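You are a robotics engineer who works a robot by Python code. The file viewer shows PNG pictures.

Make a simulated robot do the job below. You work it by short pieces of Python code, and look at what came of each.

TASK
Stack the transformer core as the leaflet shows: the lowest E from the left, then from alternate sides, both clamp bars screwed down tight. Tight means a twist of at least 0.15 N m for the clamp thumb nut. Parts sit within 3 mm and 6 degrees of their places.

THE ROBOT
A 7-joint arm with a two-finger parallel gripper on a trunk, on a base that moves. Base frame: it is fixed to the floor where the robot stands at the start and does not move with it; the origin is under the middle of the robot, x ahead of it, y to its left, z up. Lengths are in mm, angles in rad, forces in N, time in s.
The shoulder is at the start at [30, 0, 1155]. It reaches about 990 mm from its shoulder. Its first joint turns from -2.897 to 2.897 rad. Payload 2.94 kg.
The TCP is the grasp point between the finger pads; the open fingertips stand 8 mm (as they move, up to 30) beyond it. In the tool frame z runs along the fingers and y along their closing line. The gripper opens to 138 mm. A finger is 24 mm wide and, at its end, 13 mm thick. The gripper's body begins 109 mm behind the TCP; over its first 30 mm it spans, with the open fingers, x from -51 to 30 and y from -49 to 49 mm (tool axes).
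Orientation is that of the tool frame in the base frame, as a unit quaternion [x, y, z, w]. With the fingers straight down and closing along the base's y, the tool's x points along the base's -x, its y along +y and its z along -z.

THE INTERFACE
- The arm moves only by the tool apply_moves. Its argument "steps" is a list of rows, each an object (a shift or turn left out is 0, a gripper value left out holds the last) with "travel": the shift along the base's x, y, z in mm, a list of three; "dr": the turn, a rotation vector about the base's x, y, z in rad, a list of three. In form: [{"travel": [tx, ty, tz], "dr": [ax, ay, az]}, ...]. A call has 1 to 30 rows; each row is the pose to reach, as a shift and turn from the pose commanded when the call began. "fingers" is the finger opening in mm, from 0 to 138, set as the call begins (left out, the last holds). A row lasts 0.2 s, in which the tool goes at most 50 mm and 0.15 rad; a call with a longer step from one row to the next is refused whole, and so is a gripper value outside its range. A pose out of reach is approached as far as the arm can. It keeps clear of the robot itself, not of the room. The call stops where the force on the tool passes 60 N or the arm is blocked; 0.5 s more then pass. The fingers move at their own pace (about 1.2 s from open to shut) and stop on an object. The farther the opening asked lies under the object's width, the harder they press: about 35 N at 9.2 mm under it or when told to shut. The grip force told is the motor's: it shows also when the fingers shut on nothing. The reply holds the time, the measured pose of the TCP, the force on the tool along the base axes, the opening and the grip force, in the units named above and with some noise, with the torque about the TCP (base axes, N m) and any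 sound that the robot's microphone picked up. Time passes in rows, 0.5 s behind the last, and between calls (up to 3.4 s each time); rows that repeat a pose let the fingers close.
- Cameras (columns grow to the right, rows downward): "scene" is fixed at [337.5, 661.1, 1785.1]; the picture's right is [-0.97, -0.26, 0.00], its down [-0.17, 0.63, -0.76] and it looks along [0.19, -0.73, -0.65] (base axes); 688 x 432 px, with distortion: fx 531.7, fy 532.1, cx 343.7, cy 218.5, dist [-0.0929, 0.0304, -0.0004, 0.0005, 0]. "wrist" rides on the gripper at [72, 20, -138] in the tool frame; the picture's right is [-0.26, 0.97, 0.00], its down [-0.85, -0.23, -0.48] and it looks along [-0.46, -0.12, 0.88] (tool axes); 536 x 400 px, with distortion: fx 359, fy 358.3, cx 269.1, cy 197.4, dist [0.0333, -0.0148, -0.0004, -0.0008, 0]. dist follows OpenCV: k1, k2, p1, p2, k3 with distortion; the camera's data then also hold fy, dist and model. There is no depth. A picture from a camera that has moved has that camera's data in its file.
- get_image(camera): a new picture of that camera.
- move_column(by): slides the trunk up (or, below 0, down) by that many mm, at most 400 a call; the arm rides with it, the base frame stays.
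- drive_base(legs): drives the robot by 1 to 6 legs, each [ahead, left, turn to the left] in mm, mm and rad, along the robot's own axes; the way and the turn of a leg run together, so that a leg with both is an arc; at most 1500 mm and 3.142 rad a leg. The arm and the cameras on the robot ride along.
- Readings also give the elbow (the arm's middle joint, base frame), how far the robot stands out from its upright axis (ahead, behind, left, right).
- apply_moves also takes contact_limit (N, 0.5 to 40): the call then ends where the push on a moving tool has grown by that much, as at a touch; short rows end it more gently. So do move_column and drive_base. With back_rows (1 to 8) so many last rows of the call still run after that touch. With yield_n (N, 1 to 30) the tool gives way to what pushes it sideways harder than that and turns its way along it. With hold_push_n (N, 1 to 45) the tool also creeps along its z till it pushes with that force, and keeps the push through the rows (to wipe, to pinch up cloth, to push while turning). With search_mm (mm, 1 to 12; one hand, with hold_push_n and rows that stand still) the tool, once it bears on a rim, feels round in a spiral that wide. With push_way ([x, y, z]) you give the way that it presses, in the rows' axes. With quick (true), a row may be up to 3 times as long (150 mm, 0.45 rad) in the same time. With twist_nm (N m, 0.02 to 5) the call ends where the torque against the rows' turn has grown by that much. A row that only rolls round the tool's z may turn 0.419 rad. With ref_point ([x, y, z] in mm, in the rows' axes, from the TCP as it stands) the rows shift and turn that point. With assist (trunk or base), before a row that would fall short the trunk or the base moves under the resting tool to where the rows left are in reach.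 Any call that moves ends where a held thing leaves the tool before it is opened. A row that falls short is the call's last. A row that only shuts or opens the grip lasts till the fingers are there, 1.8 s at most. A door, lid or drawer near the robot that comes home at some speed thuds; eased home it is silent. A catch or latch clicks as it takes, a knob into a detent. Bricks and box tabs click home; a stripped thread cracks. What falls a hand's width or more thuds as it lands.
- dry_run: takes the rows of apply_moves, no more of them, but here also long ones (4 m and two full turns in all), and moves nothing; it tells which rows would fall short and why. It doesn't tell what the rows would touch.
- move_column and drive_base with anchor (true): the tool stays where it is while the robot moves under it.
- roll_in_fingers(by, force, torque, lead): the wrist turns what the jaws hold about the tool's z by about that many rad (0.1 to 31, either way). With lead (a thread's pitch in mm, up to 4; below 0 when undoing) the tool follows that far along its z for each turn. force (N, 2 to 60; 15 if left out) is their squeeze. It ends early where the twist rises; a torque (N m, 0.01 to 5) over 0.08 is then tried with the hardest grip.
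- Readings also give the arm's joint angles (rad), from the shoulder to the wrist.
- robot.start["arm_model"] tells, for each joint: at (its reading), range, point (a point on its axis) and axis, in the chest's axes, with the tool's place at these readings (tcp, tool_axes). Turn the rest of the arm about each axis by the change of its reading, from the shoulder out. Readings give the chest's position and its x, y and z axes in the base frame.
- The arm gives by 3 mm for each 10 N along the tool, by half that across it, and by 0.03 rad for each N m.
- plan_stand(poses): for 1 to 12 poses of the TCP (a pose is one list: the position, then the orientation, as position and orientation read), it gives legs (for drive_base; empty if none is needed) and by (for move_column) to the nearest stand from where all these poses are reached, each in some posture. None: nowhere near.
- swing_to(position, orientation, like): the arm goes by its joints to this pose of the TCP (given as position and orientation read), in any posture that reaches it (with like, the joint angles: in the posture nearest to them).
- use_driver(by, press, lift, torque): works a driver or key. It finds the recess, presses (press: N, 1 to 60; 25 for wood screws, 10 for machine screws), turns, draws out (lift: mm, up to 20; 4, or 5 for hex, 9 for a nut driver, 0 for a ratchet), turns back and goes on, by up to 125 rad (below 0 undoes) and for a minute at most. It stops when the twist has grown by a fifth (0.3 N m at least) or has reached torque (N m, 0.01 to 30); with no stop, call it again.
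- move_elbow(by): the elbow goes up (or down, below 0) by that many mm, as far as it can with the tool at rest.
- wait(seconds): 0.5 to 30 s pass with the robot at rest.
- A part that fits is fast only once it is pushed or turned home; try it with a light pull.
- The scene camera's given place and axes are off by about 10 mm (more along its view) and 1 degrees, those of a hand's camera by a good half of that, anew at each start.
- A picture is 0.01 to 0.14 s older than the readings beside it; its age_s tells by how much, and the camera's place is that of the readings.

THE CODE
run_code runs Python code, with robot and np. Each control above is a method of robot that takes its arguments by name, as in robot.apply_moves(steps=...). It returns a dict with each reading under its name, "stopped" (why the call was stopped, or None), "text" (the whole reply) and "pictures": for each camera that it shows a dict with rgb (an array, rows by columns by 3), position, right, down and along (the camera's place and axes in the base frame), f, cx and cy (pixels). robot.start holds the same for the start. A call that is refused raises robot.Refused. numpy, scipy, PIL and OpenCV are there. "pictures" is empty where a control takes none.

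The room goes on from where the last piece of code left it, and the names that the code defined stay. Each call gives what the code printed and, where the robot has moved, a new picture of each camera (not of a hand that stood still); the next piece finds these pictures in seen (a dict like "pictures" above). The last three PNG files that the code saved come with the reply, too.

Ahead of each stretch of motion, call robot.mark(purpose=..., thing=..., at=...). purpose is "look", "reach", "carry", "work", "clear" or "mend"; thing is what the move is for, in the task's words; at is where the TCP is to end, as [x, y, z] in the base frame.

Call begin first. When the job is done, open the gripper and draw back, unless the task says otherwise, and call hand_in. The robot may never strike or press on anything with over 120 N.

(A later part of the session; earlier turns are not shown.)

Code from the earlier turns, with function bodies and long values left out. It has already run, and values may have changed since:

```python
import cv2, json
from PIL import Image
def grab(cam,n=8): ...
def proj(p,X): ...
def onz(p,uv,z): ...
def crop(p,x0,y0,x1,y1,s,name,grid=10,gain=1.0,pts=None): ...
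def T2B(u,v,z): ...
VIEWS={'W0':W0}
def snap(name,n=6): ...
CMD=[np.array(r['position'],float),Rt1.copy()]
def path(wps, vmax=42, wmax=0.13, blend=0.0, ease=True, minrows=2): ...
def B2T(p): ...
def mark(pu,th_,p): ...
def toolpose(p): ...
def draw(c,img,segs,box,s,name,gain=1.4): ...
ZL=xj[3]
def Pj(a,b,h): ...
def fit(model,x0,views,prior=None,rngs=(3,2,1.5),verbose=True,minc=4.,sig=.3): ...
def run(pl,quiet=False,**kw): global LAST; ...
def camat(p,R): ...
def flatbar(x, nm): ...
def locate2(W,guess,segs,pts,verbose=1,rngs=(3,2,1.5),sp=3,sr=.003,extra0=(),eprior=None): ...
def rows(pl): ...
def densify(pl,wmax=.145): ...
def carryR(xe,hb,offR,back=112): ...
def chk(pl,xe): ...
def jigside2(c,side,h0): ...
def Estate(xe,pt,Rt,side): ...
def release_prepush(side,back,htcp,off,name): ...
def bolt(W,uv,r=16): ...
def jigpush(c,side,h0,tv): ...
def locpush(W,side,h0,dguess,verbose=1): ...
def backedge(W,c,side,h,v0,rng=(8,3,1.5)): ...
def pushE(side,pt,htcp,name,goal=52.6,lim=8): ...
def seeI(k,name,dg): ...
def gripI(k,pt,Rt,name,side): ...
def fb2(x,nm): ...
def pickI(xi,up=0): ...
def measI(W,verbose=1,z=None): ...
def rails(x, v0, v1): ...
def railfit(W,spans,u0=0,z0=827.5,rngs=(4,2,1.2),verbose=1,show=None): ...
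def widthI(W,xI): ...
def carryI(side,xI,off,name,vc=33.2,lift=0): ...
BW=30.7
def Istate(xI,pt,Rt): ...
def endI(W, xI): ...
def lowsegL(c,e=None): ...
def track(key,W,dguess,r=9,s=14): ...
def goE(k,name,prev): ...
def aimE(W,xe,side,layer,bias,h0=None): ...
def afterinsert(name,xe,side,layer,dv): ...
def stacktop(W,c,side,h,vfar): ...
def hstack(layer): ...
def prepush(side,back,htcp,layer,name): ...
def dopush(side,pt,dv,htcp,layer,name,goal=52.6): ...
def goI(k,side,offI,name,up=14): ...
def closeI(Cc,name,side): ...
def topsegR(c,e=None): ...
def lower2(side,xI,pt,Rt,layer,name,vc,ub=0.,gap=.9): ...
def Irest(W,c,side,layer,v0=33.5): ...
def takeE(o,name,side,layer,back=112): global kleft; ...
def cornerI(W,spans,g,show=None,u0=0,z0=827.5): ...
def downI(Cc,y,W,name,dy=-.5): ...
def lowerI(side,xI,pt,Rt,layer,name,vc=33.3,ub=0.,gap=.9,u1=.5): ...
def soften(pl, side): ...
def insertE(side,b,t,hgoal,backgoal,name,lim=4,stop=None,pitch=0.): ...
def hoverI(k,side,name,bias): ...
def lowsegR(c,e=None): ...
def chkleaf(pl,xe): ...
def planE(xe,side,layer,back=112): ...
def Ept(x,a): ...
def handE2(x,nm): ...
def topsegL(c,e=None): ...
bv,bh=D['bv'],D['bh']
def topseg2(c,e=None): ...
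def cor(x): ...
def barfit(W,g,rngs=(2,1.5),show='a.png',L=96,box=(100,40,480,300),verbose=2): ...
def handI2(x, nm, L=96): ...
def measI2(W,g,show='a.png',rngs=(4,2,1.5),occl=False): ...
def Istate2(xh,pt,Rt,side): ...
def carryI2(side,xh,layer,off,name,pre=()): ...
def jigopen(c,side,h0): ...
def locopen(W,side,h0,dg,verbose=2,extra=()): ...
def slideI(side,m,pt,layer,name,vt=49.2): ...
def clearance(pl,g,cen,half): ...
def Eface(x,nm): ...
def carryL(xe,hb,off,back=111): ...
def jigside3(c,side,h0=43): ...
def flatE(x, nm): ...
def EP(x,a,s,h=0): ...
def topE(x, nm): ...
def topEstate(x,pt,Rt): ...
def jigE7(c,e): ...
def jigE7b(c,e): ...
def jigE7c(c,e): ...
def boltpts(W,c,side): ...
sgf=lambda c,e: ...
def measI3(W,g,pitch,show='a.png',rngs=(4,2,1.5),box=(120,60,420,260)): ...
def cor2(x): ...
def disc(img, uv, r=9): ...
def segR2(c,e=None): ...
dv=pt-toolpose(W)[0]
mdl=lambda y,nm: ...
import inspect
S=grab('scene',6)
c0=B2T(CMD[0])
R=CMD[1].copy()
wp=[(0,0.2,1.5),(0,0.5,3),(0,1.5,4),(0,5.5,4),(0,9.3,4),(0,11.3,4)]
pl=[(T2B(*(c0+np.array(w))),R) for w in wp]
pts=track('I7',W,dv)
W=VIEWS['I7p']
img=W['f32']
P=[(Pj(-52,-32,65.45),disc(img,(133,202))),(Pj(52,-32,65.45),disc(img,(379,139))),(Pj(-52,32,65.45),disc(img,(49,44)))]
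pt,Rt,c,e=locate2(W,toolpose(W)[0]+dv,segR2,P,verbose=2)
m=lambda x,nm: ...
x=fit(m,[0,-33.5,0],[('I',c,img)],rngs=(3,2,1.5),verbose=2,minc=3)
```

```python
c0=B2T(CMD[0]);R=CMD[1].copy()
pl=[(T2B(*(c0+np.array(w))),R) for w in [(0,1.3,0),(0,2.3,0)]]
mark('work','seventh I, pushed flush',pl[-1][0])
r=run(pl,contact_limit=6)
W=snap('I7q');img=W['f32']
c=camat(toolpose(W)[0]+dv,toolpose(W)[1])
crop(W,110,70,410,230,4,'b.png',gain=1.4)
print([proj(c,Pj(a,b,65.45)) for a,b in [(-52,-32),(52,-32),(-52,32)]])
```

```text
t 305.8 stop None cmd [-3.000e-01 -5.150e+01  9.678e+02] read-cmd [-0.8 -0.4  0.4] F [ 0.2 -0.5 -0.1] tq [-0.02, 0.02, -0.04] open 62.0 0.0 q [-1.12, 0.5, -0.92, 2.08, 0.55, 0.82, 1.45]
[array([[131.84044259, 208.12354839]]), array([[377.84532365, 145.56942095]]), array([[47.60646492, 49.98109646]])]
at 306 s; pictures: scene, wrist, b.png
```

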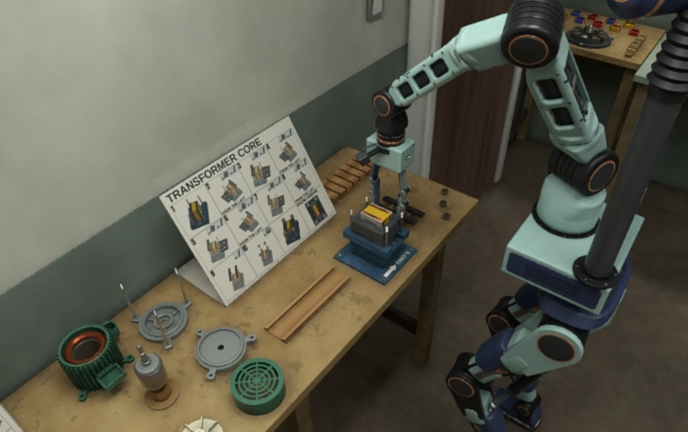

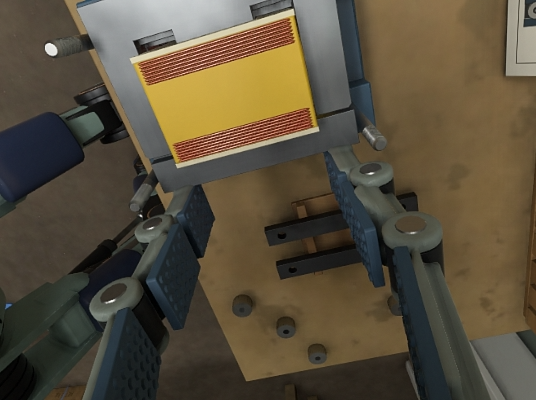

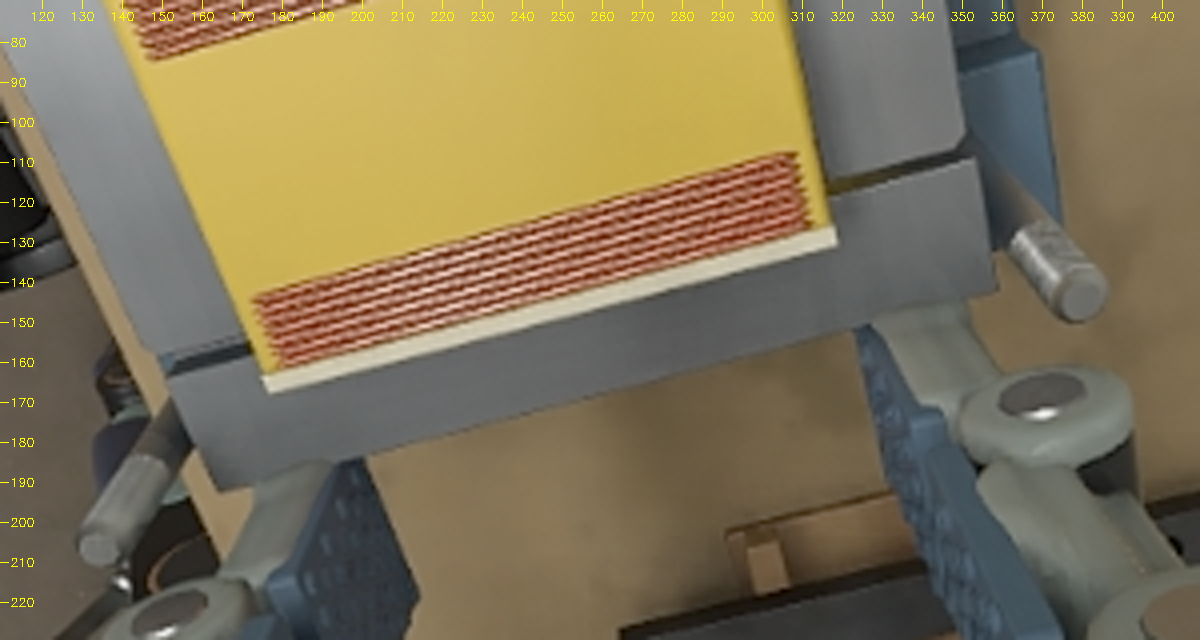

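```python
W=VIEWS['I7q'];img=W['f32']
P=[(Pj(-52,-32,65.45),disc(img,(134.5,206.5))),(Pj(52,-32,65.45),disc(img,(380,144))),(Pj(-52,32,65.45),disc(img,(51,48.5)))]
def segRb(c,e=None):
    P=Pj;return [(P(-BW,-bv,bh),P(BW,-bv,bh),.05,.95),(P(-BW,bv,bh),P(BW,bv,bh),.05,.95),(P(65.7,-24,0),P(65.7,-30,0),0,1),(P(65.7,30,0),P(65.7,40,0),0,1)]
pt,Rt,c,e=locate2(W,toolpose(W)[0]+dv,segRb,P,verbose=2)
x=fit(m,[0,-32,0],[('I',c,img)],rngs=(3,2,1.5),verbose=2,minc=3);print(x)
draw(c,W['rgb'],m(x,0)+segRb(c)+[(Pj(32,-24,42.3),Pj(48,-24,42.3)),(Pj(-32,-24,42.3),Pj(-48,-24,42.3)),(Pj(-48,-24,42.3),Pj(-48,40,42.3)),(Pj(48,-24,42.3),Pj(48,40,42.3))],(20,0,410,230),3,'a.png')
crop(W,300,90,400,160,10,'b.png',gain=1.4)
```

```text
disc r 5.56
disc r 6.29
disc r 5.79
loc 118 med|r| 0.21 {0: -0.07, 1: -0.59, 2: -0.13}
pts [[-0.4, 2.2], [-0.6, 0.7], [1.5, -0.1]]
tool [ 2.6000e-01 -4.9700e+01  9.6761e+02] off [ 0.52  1.81 -0.19] rot [-0.0098 -0.0004  0.0006] vs reading [ 1.23  1.83 -0.45] [-0.011   0.0021 -0.0006]
I 149 med|r| 0.3 {0: 0.11, 1: -0.11, 2: 0.21, 3: -0.12}
[-3.04370922e-01 -3.09934727e+01  7.72879527e-03]
at 306 s; pictures: a.png, b.png
```

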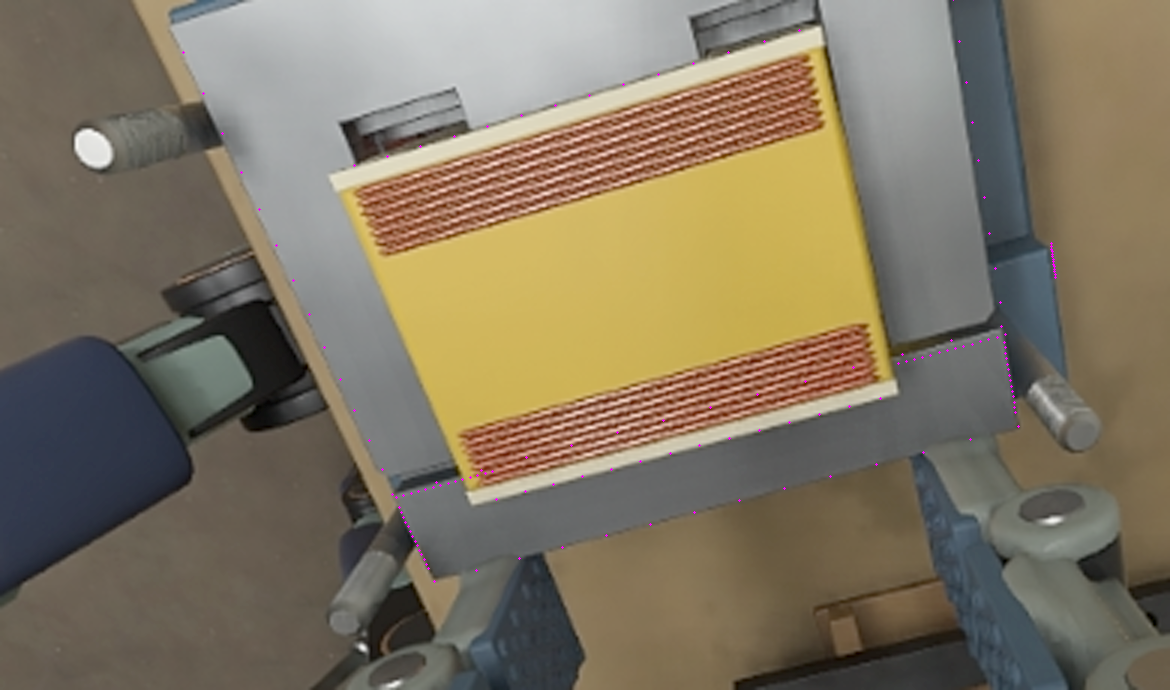

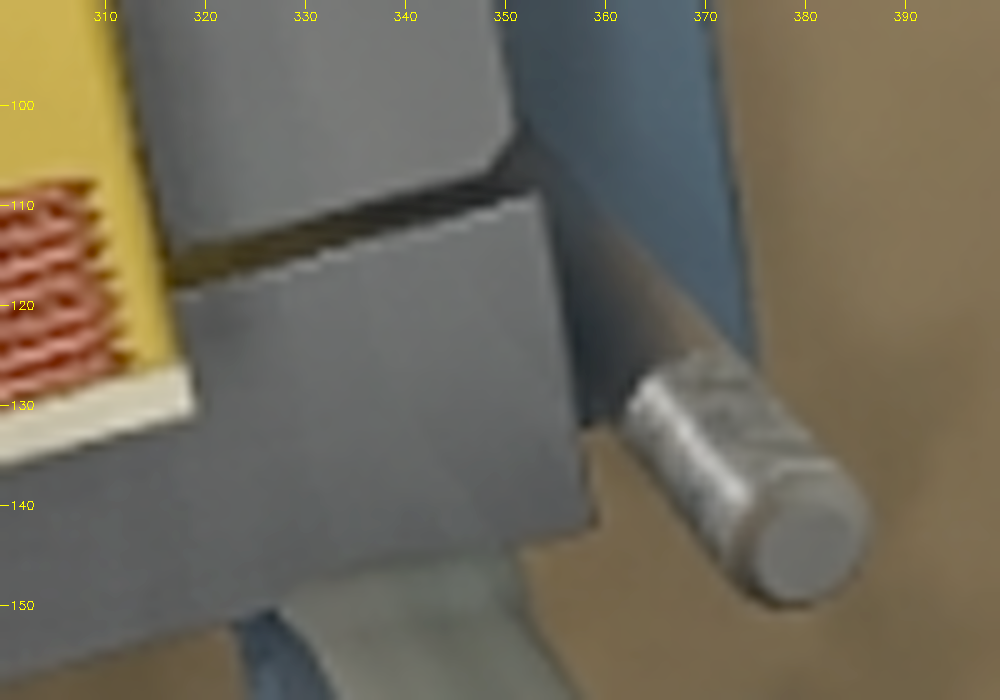

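```python
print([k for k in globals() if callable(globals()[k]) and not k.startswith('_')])
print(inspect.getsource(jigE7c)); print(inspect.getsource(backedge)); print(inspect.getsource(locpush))
print(list(VIEWS.keys()))
crop(W,100,0,330,110,5,'b.png',gain=1.2)
```

```text
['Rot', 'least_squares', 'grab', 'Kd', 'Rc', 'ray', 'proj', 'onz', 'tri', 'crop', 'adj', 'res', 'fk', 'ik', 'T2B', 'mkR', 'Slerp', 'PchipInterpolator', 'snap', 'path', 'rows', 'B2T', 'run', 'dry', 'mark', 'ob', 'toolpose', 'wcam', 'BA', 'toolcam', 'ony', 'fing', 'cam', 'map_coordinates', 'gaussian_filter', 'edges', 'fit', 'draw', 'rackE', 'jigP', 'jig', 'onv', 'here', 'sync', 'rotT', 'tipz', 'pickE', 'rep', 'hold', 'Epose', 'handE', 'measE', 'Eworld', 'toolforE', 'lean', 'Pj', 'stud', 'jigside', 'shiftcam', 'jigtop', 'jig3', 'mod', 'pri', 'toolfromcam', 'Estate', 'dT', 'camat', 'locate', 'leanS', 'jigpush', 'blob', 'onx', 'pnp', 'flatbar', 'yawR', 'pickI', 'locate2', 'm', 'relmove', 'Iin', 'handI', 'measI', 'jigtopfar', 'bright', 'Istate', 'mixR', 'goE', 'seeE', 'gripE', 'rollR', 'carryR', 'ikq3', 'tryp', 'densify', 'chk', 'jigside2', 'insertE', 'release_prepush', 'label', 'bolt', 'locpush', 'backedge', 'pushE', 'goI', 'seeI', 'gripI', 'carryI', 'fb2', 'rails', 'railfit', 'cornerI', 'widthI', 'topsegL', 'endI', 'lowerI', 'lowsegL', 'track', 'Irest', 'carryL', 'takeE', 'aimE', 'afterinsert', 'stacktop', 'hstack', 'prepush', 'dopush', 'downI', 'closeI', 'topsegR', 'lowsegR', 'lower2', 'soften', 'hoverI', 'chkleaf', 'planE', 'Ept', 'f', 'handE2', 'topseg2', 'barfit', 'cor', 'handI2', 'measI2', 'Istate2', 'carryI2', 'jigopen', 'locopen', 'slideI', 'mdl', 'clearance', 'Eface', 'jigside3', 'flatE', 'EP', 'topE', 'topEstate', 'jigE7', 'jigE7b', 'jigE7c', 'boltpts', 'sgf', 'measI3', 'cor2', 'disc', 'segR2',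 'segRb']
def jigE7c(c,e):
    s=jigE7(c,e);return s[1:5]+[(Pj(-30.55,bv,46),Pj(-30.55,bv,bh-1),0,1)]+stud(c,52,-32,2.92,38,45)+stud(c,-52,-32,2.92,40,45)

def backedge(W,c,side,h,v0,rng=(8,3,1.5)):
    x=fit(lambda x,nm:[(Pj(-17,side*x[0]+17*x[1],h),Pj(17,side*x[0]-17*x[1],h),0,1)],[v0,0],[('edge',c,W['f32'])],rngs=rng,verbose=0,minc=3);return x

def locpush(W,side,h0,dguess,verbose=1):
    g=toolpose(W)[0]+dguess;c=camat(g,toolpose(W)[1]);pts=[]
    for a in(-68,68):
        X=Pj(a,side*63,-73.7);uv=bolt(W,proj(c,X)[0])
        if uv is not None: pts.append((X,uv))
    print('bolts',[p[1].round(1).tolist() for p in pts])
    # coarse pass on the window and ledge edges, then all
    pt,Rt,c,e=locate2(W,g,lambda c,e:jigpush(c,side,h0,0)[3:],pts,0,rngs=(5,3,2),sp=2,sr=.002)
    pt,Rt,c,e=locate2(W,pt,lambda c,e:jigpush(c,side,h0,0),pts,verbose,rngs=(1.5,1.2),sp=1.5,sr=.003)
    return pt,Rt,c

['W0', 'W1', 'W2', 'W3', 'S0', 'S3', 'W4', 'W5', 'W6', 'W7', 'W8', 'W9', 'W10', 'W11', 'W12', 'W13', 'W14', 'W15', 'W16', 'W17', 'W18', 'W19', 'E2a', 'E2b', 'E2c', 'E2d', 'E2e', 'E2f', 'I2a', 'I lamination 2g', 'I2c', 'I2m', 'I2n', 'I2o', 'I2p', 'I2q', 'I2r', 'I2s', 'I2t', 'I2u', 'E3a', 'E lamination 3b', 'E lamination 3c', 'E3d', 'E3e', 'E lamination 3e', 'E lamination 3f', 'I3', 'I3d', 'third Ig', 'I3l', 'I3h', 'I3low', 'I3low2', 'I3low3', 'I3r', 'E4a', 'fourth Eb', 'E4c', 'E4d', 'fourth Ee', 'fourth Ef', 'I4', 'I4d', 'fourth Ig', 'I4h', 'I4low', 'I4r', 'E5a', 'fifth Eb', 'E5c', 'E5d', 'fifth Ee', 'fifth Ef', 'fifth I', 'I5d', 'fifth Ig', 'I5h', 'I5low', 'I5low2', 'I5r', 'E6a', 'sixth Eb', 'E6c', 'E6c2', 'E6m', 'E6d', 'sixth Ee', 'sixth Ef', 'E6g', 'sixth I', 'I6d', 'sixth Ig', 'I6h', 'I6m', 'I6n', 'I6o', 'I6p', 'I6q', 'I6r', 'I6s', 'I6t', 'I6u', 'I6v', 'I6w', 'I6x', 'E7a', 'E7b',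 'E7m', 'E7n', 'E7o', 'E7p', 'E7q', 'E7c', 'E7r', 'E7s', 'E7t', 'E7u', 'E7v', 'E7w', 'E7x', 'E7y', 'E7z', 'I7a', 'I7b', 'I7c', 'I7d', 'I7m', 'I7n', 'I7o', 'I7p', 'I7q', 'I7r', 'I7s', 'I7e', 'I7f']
at 306 s; pictures: b.png
```

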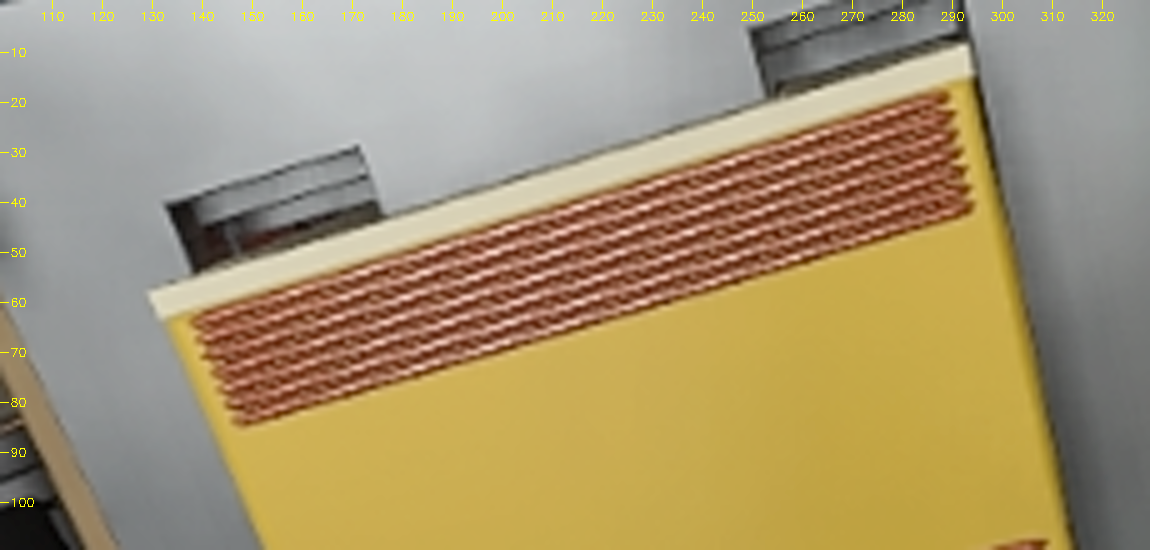

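```python
print(B2T(c['position'])-[0,0,ZL])
for nm,uv,h in [('slot near outer',(132.5,40.3),42.3),('slot near inner',(171,28.5),42.3),('slot far inner',(249.3,5.5),42.3),('2nd line',(172.8,35),36.3),('3rd line',(174.5,39.5),30.3),('flange',(129.3,58),58.3),('flange',(292.8,8),58.3),('tip far',(348,106.5),42.3),('tip far in',(319,114.5),42.3),('I inner',(353.3,108.7),42.3),('I outer',(359.3,141.7),42.3),('back corner',(76.7,8),42.3)]:
    print(nm,(B2T(onz(c,uv,ZL+h))-[0,0,ZL]).round(2))
crop(VIEWS['I7f'],0,0,536,400,2,'a.png',gain=1.2,grid=50)
crop(VIEWS['I7e'],0,0,536,400,2,'b.png',gain=1.2,grid=50)
```

```text
[ 20.69969152  28.06018934 198.93115983]
slot near outer [[-32.77  27.49  42.3 ]]
slot near inner [[-16.53  27.51  42.3 ]]
slot far inner [[15.22 27.11 42.3 ]]
2nd line [[-18.2   25.08  36.3 ]]
3rd line [[-19.62  23.17  30.3 ]]
flange [[-31.03  22.47  58.3 ]]
flange [[29.98 22.56 58.3 ]]
tip far [[ 45.51 -21.18  42.3 ]]
tip far in [[ 32.62 -21.23  42.3 ]]
I inner [[ 47.6  -22.76  42.3 ]]
I outer [[ 47.94 -38.61  42.3 ]]
back corner [[-47.93  43.06  42.3 ]]
at 306 s; pictures: a.png, b.png
```

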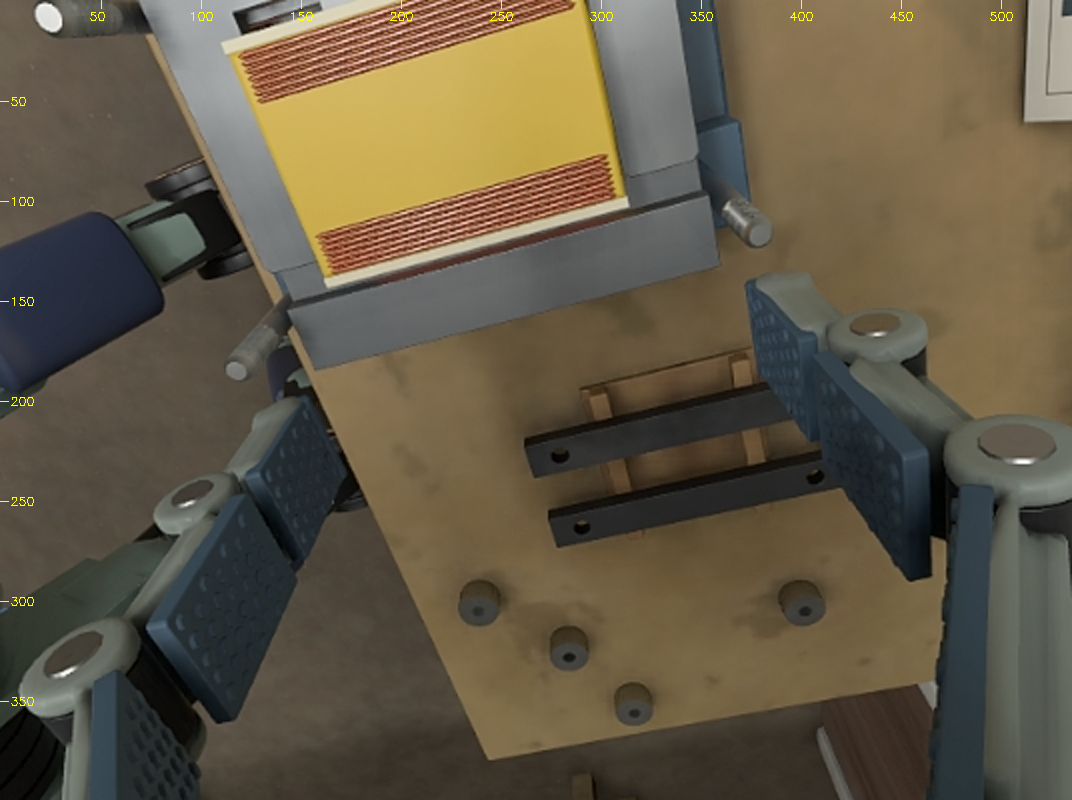

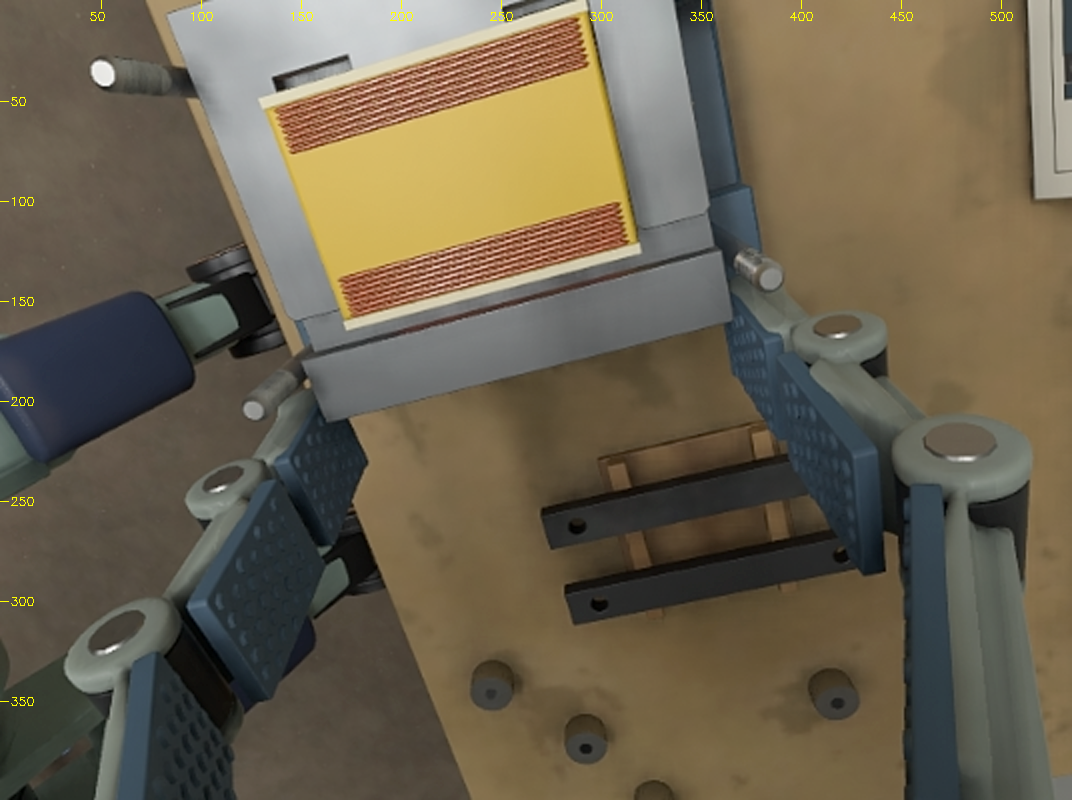

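```python
def topE7(x,nm):
    xx=np.r_[x[0],x[1],ZL+42.3,x[2],0,0];P=lambda a,s:EP(xx,a,s)
    return [(P(-48,0),P(-20,0),0,1),(P(-48,0),P(-48,64),.08,.9),(P(48,0),P(48,64),.3,.9),(P(-32,16),P(-16,16),.2,.8),(P(32,16),P(16,16),.2,.8),(P(-48,64),P(-32,64),.2,.7),(P(48,64),P(32,64),.2,.8)]
for k in ['E7y','E7z','I7d','I7e','I7f','I7p','I7q']:
    Wk=VIEWS[k];print(k,B2T(toolpose(Wk)[0]).round(1),Wk['r']['clock'])
ims=[cv2.resize(VIEWS[k]['rgb'],None,fx=1.2,fy=1.2) for k in ['E7y','E7z','I7d','I7e']]
Image.fromarray(np.vstack([np.hstack(ims[:2]),np.hstack(ims[2:])])).save('a.png')
```

```text
E7y [6.000e-01 7.710e+01 9.632e+02] 275.2
E7z [-7.000e-01  5.190e+01  9.655e+02] 277.5
I7d [ -2.2 -71.8 960.1] 299.9
I7e [ -2.6 -55.3 958.9] 301.8
I7f [  0.  -65.  964.1] 303.7
I7p [ 9.00e-01 -5.22e+01  9.67e+02] 305.2
I7q [ -1.  -51.5 968.1] 305.8
at 306 s; pictures: a.png
```

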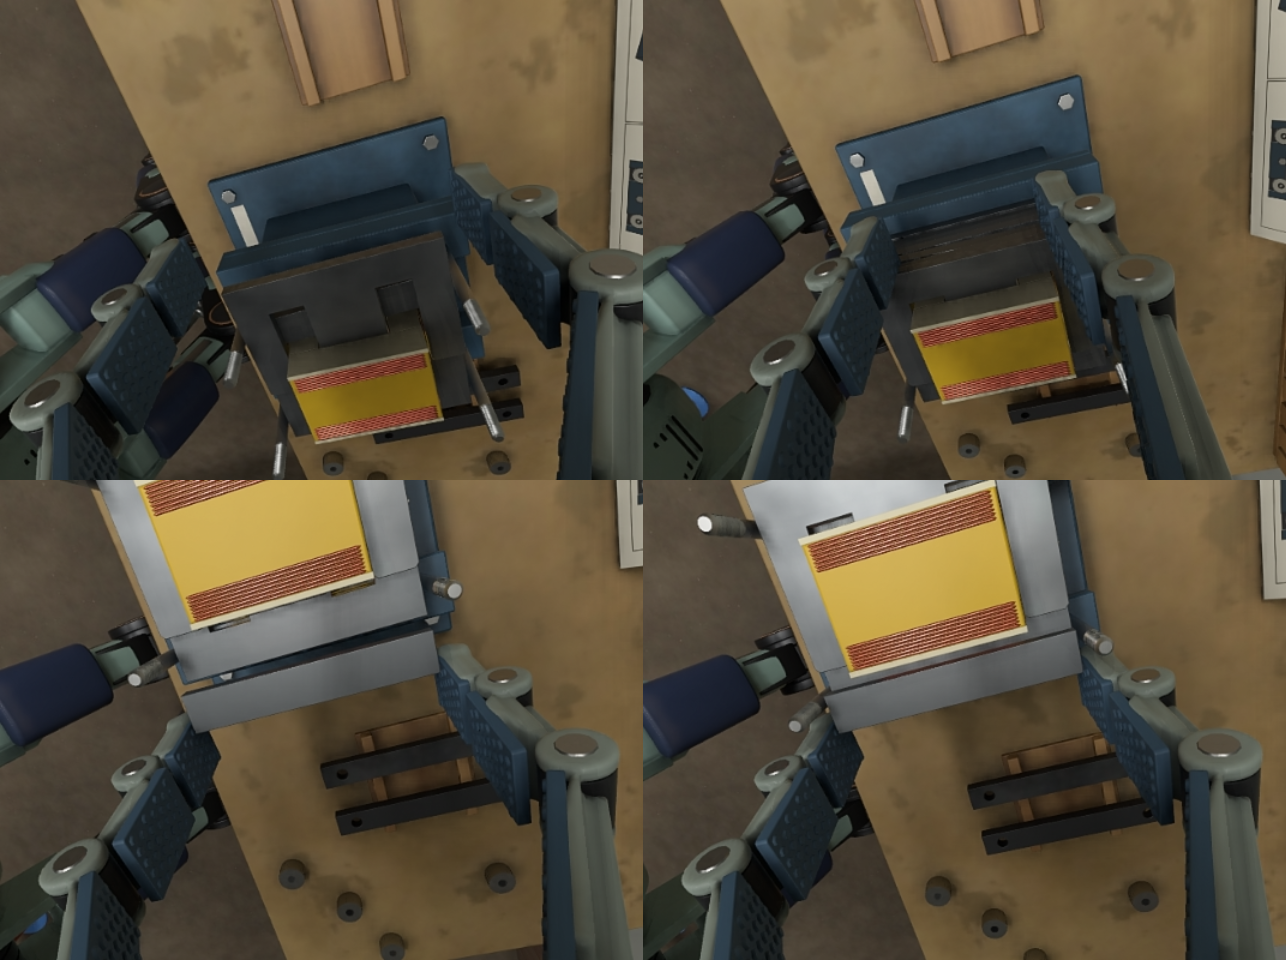

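```python
def segB(c,e=None):
    P=Pj;return [(P(-BW,-bv,bh),P(BW,-bv,bh),.03,.97),(P(-BW,bv,bh),P(BW,bv,bh),.03,.97),(P(65.7,-24,0),P(65.7,-32,0),0,1),(P(65.7,-24,0),P(55,-24,0),0,1)]
res_={}
for k,pp in [('I7e',[(126.5,205),(385.5,139),(51.5,36)]),('I7f',[(118,185),(379.5,117),(24,9)]),('I7p',[(133,203),(379.5,140),(49,44)]),('I7q',[(134,206.5),(380.5,144.5),(51,48.5)])]:
    Wk=VIEWS[k];P=[(Pj(a,b,65.45),np.array(q)) for (a,b),q in zip([(-52,-32),(52,-32),(-52,32)],pp)]
    pt,Rt,ck,e=locate2(Wk,toolpose(Wk)[0]+dv,segB,P,verbose=2,sr=.006)
    for v0 in (40.5,43):
        x=fit(topE7,[0,v0,0],[('E',ck,Wk['f32'])],rngs=(4,2,1.5),verbose=2,minc=3);print(k,x.round(3))
    res_[k]=(ck,x)
ims=[]
for k in ['I7e','I7q']:
    draw(res_[k][0],VIEWS[k]['rgb'],topE7(np.r_[0,40.4,0],0)+segB(0),(20,0,410,230),3,k+'.png')
```

```text
loc 129 med|r| 0.34 {0: 0.66, 1: -0.21, 2: 0.01, 3: -0.22}
pts [[0.3, -0.2], [-0.5, -0.2], [0.2, 0.2]]
tool [ 6.0000e-02 -5.3100e+01  9.5815e+02] off [ 0.32 -1.58 -9.65] rot [ 0.1421 -0.0028  0.0011] vs reading [ 2.68  2.19 -0.73] [-0.0009 -0.0055  0.0012]
E 111 med|r| 0.22 {0: -0.45, 1: 0.11, 2: -0.96, 3: -0.01, 4: -0.07, 5: 0.25, 6: -1.1}
I7e [-7.0000e-02  4.0777e+01  1.0000e-03]
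E 114 med|r| 0.24 {1: 0.14, 2: -0.91, 3: -0.1, 5: 0.47, 6: -0.03}
I7e [ 1.0800e-01  4.3594e+01 -4.0000e-03]
loc 93 med|r| 0.16 {0: 0.12, 1: -0.35, 2: 0.13, 3: 0.13}
pts [[0.1, -0.1], [-0.3, -0.3], [0.2, -0.0]]
tool [ 7.1000e-01 -6.2320e+01  9.6289e+02] off [  0.97 -10.8   -4.91] rot [ 0.0097  0.011  -0.0017] vs reading [ 0.7   2.73 -1.24] [ 0.0022  0.0076 -0.0044]
E 94 med|r| 0.22 {1: 0.13, 2: -0.21, 3: 0.01}
I7f [ 4.1500e-01  3.9304e+01 -1.7000e-02]
E 94 med|r| 0.19 {1: 0.6, 2: -0.14, 5: -0.16, 6: -0.12}
I7f [ 9.3000e-02  4.3599e+01 -9.0000e-03]
loc 132 med|r| 0.11 {0: 0.09, 1: -0.19, 2: 0.17, 3: 0.12}
pts [[0.3, 0.1], [-0.4, 0.2], [0.2, -0.1]]
tool [ 7.5000e-01 -5.1330e+01  9.6774e+02] off [ 1.01  0.19 -0.06] rot [-0.0017 -0.0025  0.0014] vs reading [-0.12  0.88  0.74] [-0.0025 -0.0008 -0.0006]
E 120 med|r| 0.24 {0: 0.42, 1: -0.27, 2: 0.11, 3: 0.03, 4: 0.12, 5: -1.26, 6: -1.23}
I7p [ 2.4900e-01  3.9512e+01 -1.2000e-02]
E 113 med|r| 0.18 {1: -0.29, 2: 0.03, 3: 0.1, 5: -0.23, 6: 0.03}
I7p [ 2.0800e-01  4.3559e+01 -9.0000e-03]
loc 132 med|r| 0.17 {0: 0.12, 1: -0.43, 2: 0.99, 3: -0.01}
pts [[0.5, 0.2], [-0.6, 0.0], [0.3, 0.1]]
tool [ 7.6000e-01 -4.9690e+01  9.6736e+02] off [ 1.02  1.82 -0.44] rot [-0.0027 -0.0053  0.0039] vs reading [ 1.73  1.83 -0.7 ] [-0.004  -0.0028  0.0027]
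E 114 med|r| 0.16 {0: -0.83, 1: 0.08, 2: -0.07, 3: 0.14, 4: 0.07, 6: 1.0}
I7q [ 5.0000e-03  3.9489e+01 -1.0000e-02]
E 117 med|r| 0.15 {0: 0.03, 1: 0.07, 2: -0.06, 3: 0.11, 5: -0.22, 6: 0.01}
I7q [-2.30e-02  4.34e+01 -9.00e-03]
at 306 s; pictures: I7e.png, I7q.png
```

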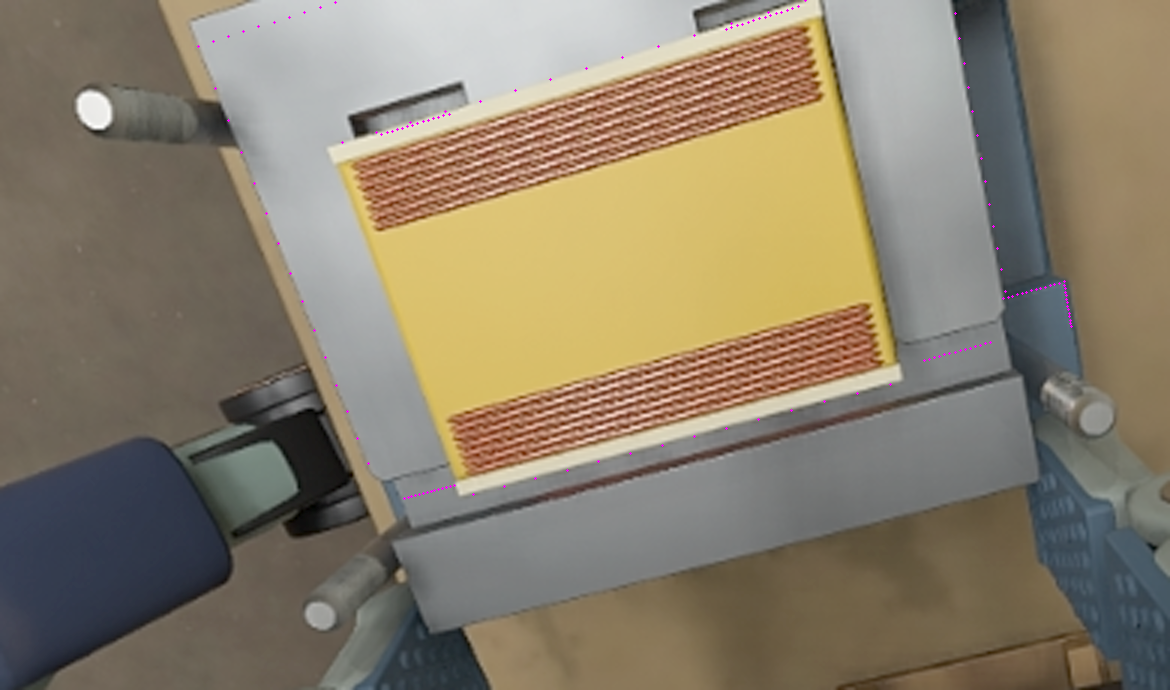

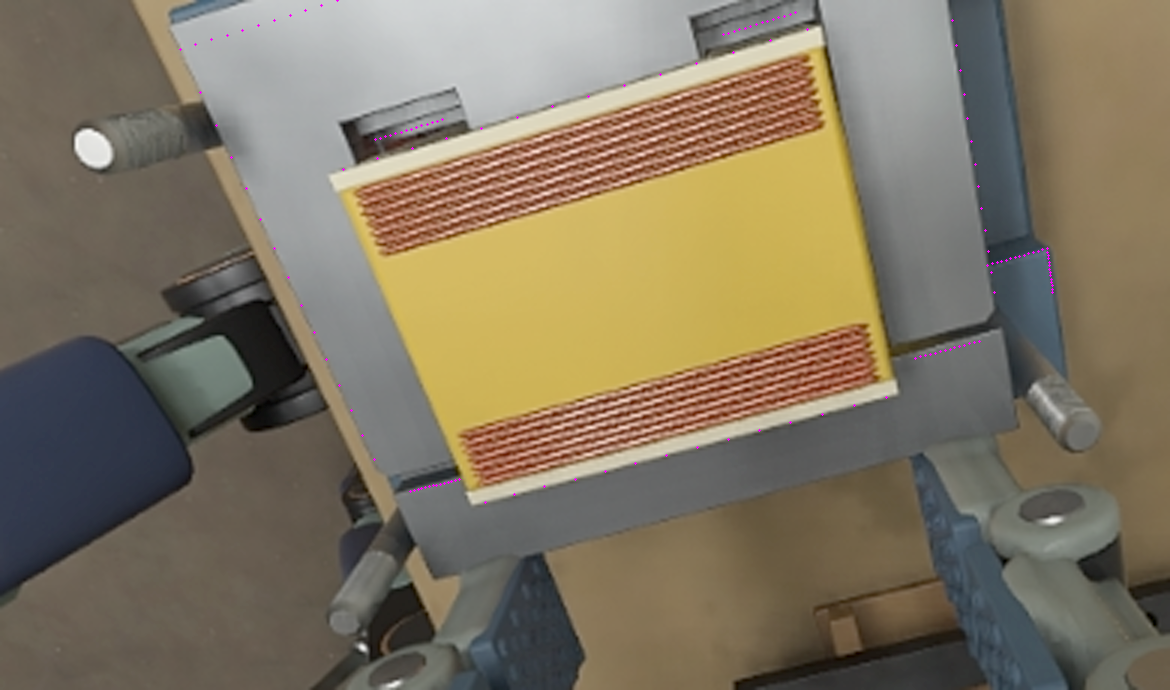

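```python
R=CMD[1].copy()
wps=[(T2B(-.3,-56,978),R),(T2B(-.3,-44,1003),R),(T2B(-.3,5,1008),R),(T2B(-.3,52,1003),R),(T2B(-.3,61,985),R),(T2B(-.3,60,967.5),R)]
pl=path(wps,blend=1,vmax=26)
print(np.array([B2T(p[0]) for p in pl]).round(1))
mark('mend','seventh E, still 3.5 mm proud',pl[-1][0])
r=run(pl,fingers=40)
W=snap('E7fix')
crop(W,150,120,480,400,3.4,'b.png',gain=1.6)
```

```text
[[-3.0000e-01 -5.6000e+01  9.7840e+02]
 [-3.0000e-01 -4.7900e+01  9.9980e+02]
 [-3.0000e-01 -3.0600e+01  1.0057e+03]
 [-3.0000e-01 -5.3000e+00  1.0078e+03]
 [-3.0000e-01  1.9400e+01  1.0076e+03]
 [-3.0000e-01  4.3900e+01  1.0050e+03]
 [-3.0000e-01  5.9100e+01  9.9340e+02]
 [-3.0000e-01  6.0800e+01  9.7580e+02]
 [-3.0000e-01  6.0000e+01  9.6750e+02]]
t 308.1 stop None cmd [-3.000e-01  6.000e+01  9.675e+02] read-cmd [ 0.2 -1.6  1. ] F [ 0.2 -0.2  0.2] tq [-0.01, -0.01, -0.01] open 39.8 0.0 q [-1.25, 0.62, -0.87, 1.9, 0.59, 0.91, 1.67]
at 308 s; pictures: scene, wrist, b.png
```

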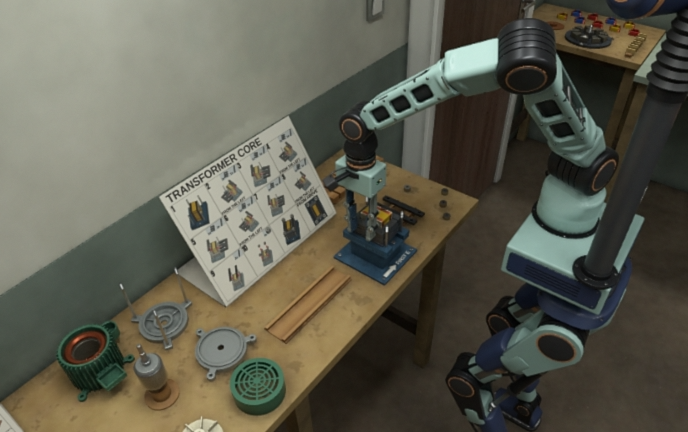

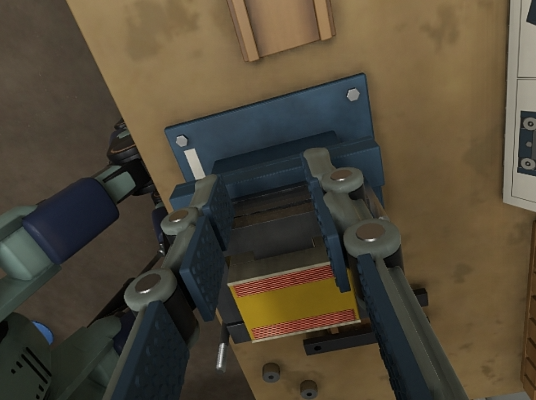

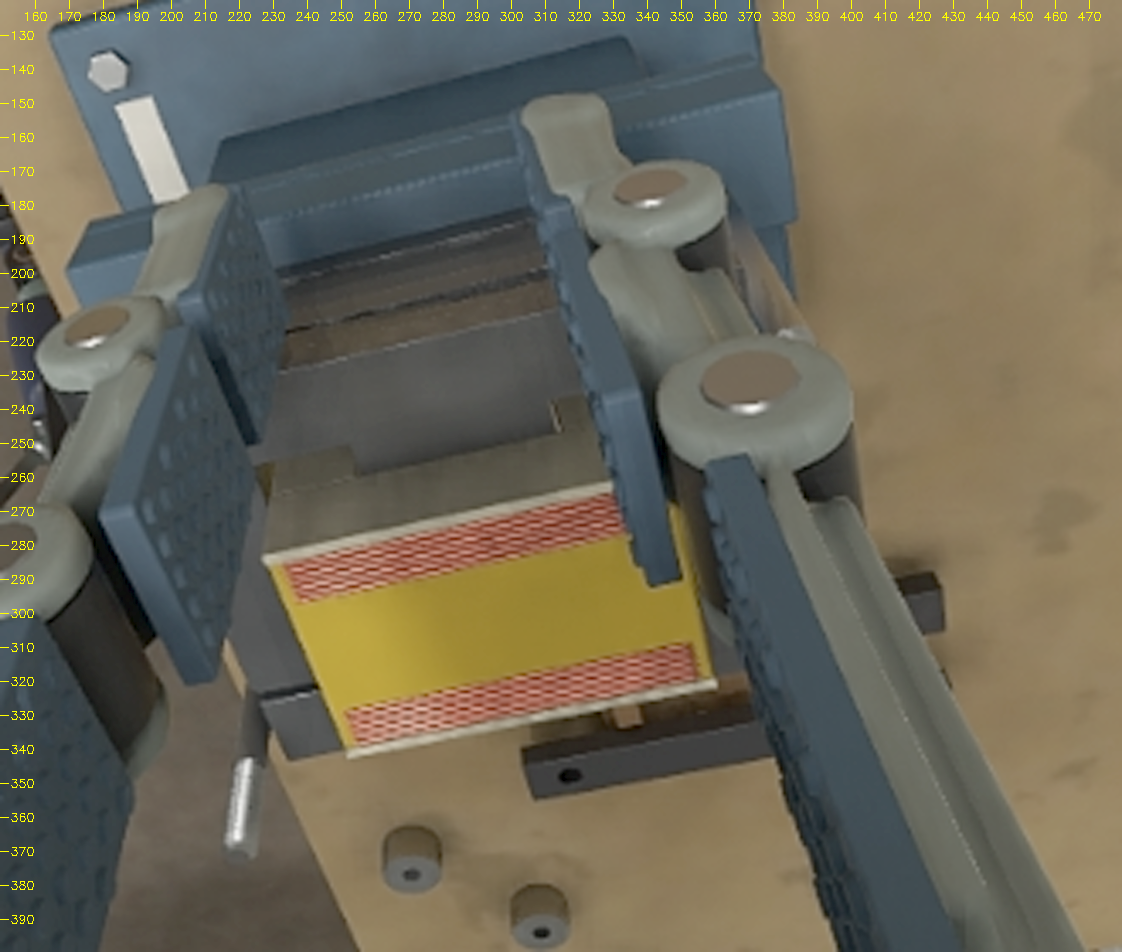

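```python
W=VIEWS['E7fix']
def locL(W,verbose=2):
    g=toolpose(W)[0]+dv;c=camat(g,toolpose(W)[1]);pts=[]
    for a in(-68,68):
        X=Pj(a,63,-73.7);uv=bolt(W,proj(c,X)[0])
        if uv is not None: pts.append((X,uv))
    print([p[1].round(1) for p in pts])
    sg=lambda c,e:[(Pj(-BW,-bv,bh),Pj(BW,-bv,bh),.03,.97),(Pj(-BW,bv,bh),Pj(18,bv,bh),.03,.97),(Pj(65.7,49.5,0),Pj(65.7,30,0),0.1,.9),(Pj(-BW,bv,46),Pj(-BW,bv,bh),0,1)]
    return locate2(W,g,sg,pts,verbose,rngs=(5,3,1.5),sp=2,sr=.003),sg
(pt,Rt,c,e),sg=locL(W)
for v0 in (40,43.5): print(backedge(W,c,1,42.3,v0,rng=(3,2,1.5)))
draw(c,W['rgb'],sg(c,0)+[(Pj(-17,43.5,42.3),Pj(17,43.5,42.3)),(Pj(-32,27.5,42.3),Pj(-16,27.5,42.3))]+[(Pj(-10,40,h),Pj(0,40,h)) for h in np.arange(0,37,6.04)],(190,150,400,360),5,'a.png',gain=1.8)
```

```text
[array([181.2, 140.8]), array([352.8,  94.3])]
loc 92 med|r| 0.11 {0: 0.1, 1: -0.06, 2: 0.26, 3: -0.21}
pts [[0.2, -0.1], [0.0, -0.0]]
tool [4.8000e-01 6.1050e+01 9.6641e+02] off [ 0.78  1.05 -1.09] rot [-0.0005  0.0049  0.0017] vs reading [ 1.32  2.38 -1.28] [-0.0029  0.0015  0.001 ]
[40.  0.]
[4.35070493e+01 4.79091777e-03]
at 308 s; pictures: a.png
```

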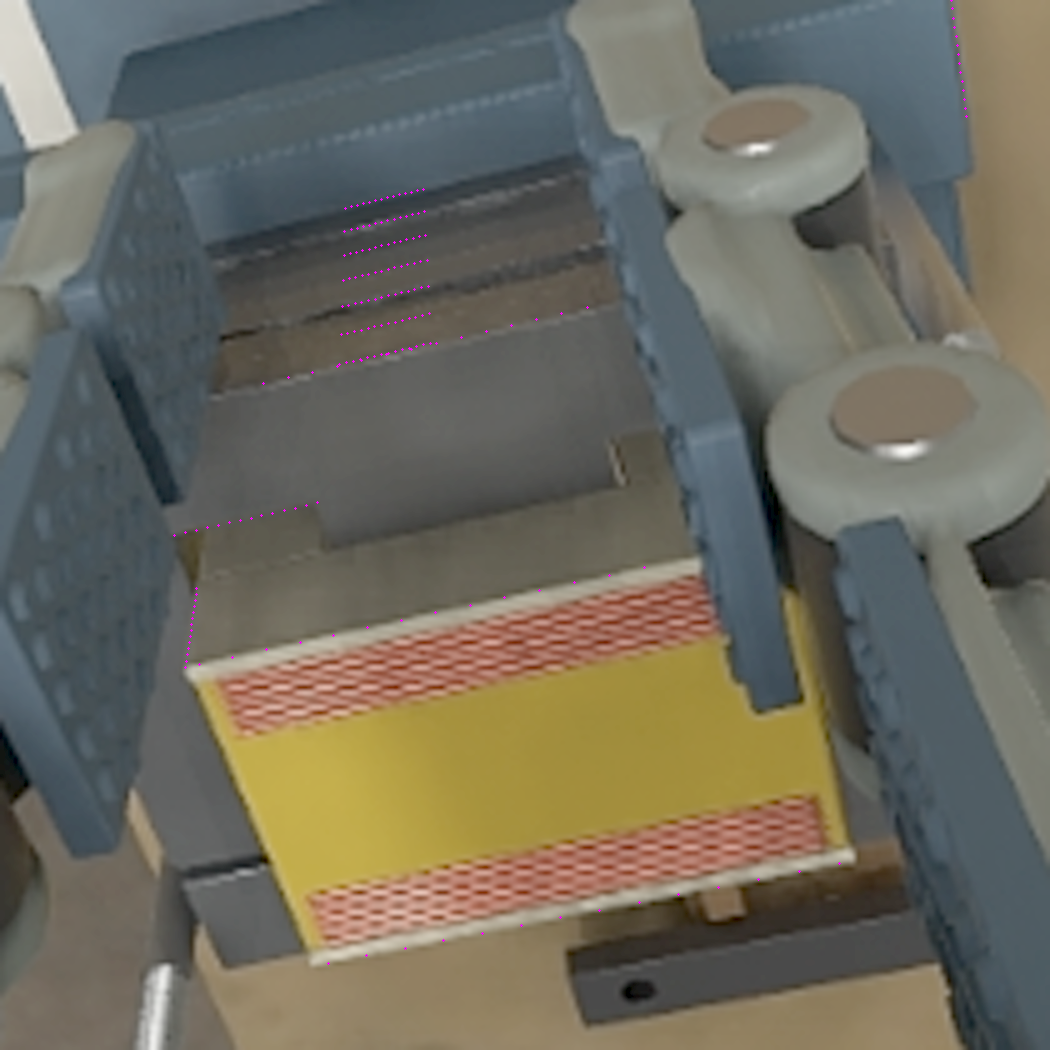

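```python
c0=B2T(CMD[0]);R=CMD[1].copy()
pl=[(T2B(*(c0+np.array(w))),R) for w in [(0,-4,0),(0,-8,0),(0,-10.3,0)]]
mark('mend','seventh E, pushed home',pl[-1][0])
r=run(pl,contact_limit=8)
W=snap('E7fix2')
(pt,Rt,c,e),sg=locL(W)
for v0 in (39,40,41,42,43.5): print(backedge(W,c,1,42.3,v0,rng=(2,1.5)))
draw(c,W['rgb'],sg(c,0)+[(Pj(-17,40,42.3),Pj(17,40,42.3)),(Pj(-32,24,42.3),Pj(-16,24,42.3))]+[(Pj(-10,40,h),Pj(0,40,h)) for h in np.arange(0,37,6.04)],(190,140,400,350),5,'a.png',gain=1.8)
```

```text
t 309.0 stop None cmd [-3.000e-01  4.970e+01  9.675e+02] read-cmd [-0.   0.6  0.3] F [0.4 1.5 0.7] tq [0.01, 0.0, -0.03] open 39.8 0.1 q [-1.24, 0.6, -0.87, 1.92, 0.59, 0.9, 1.65]
[array([177.8, 132.4]), array([350.7,  85.3])]
loc 93 med|r| 0.07 {0: 0.03, 1: -0.03, 2: 0.03, 3: 0.36}
pts [[0.2, -0.1], [0.0, -0.0]]
tool [3.7000e-01 5.4020e+01 9.6759e+02] off [0.67 4.32 0.09] rot [0.0024 0.0022 0.0034] vs reading [-0.43  4.36 -1.22] [-0.0024 -0.0007  0.    ]
[ 4.03094728e+01 -8.42259938e-03]
[4.08508089e+01 2.45376500e-02]
[ 4.12218732e+01 -1.08660302e-02]
[ 4.12229790e+01 -1.07949833e-02]
[ 4.36313843e+01 -3.01597619e-03]
at 309 s; pictures: scene, wrist, a.png
```

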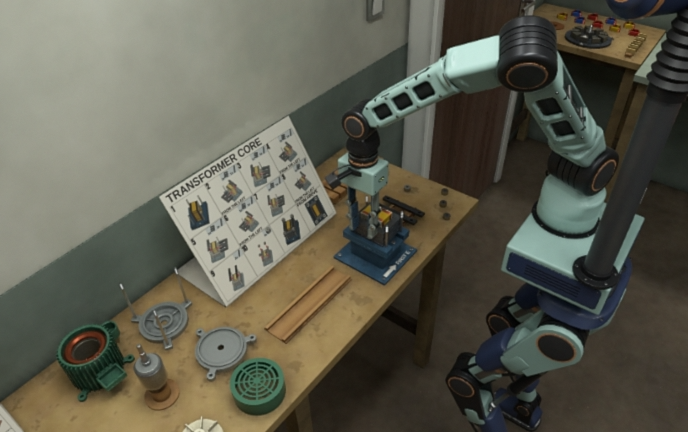

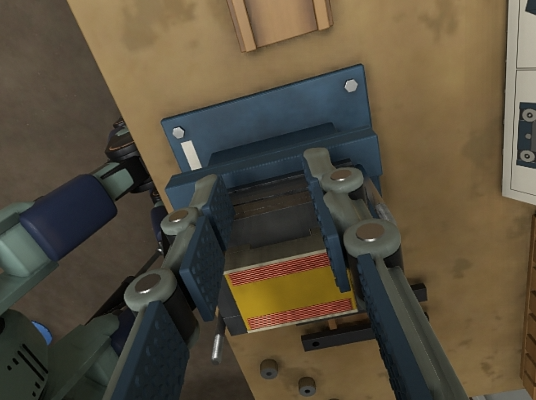

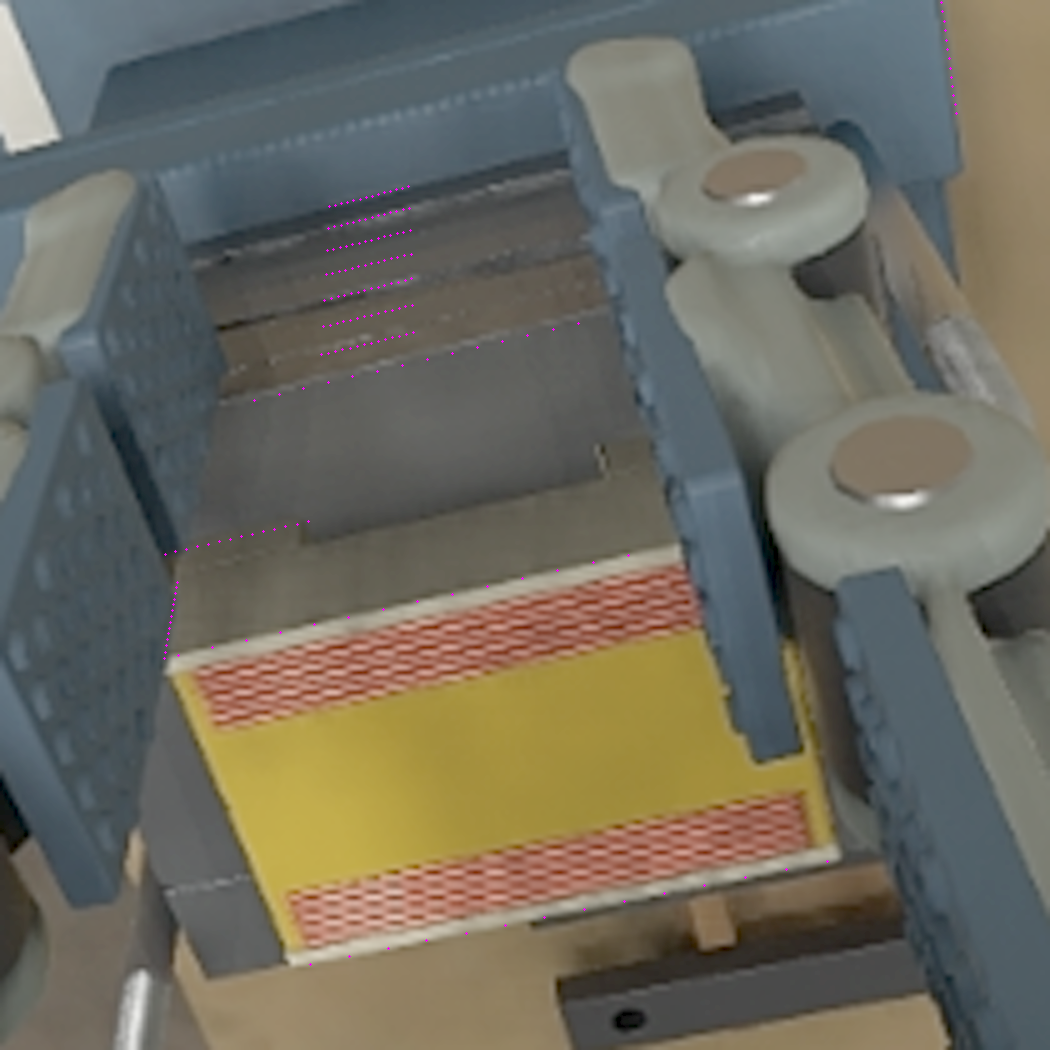

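```python
cE2=c
crop(VIEWS['I7e'],260,200,450,330,6,'a.png',gain=2.0)
crop(VIEWS['I7d'],255,190,445,320,6,'b.png',gain=2.0)
crop(VIEWS['I7q'],250,180,440,310,6,'c.png',gain=2.0)
```

```text
at 309 s; pictures: a.png, b.png, c.png
```

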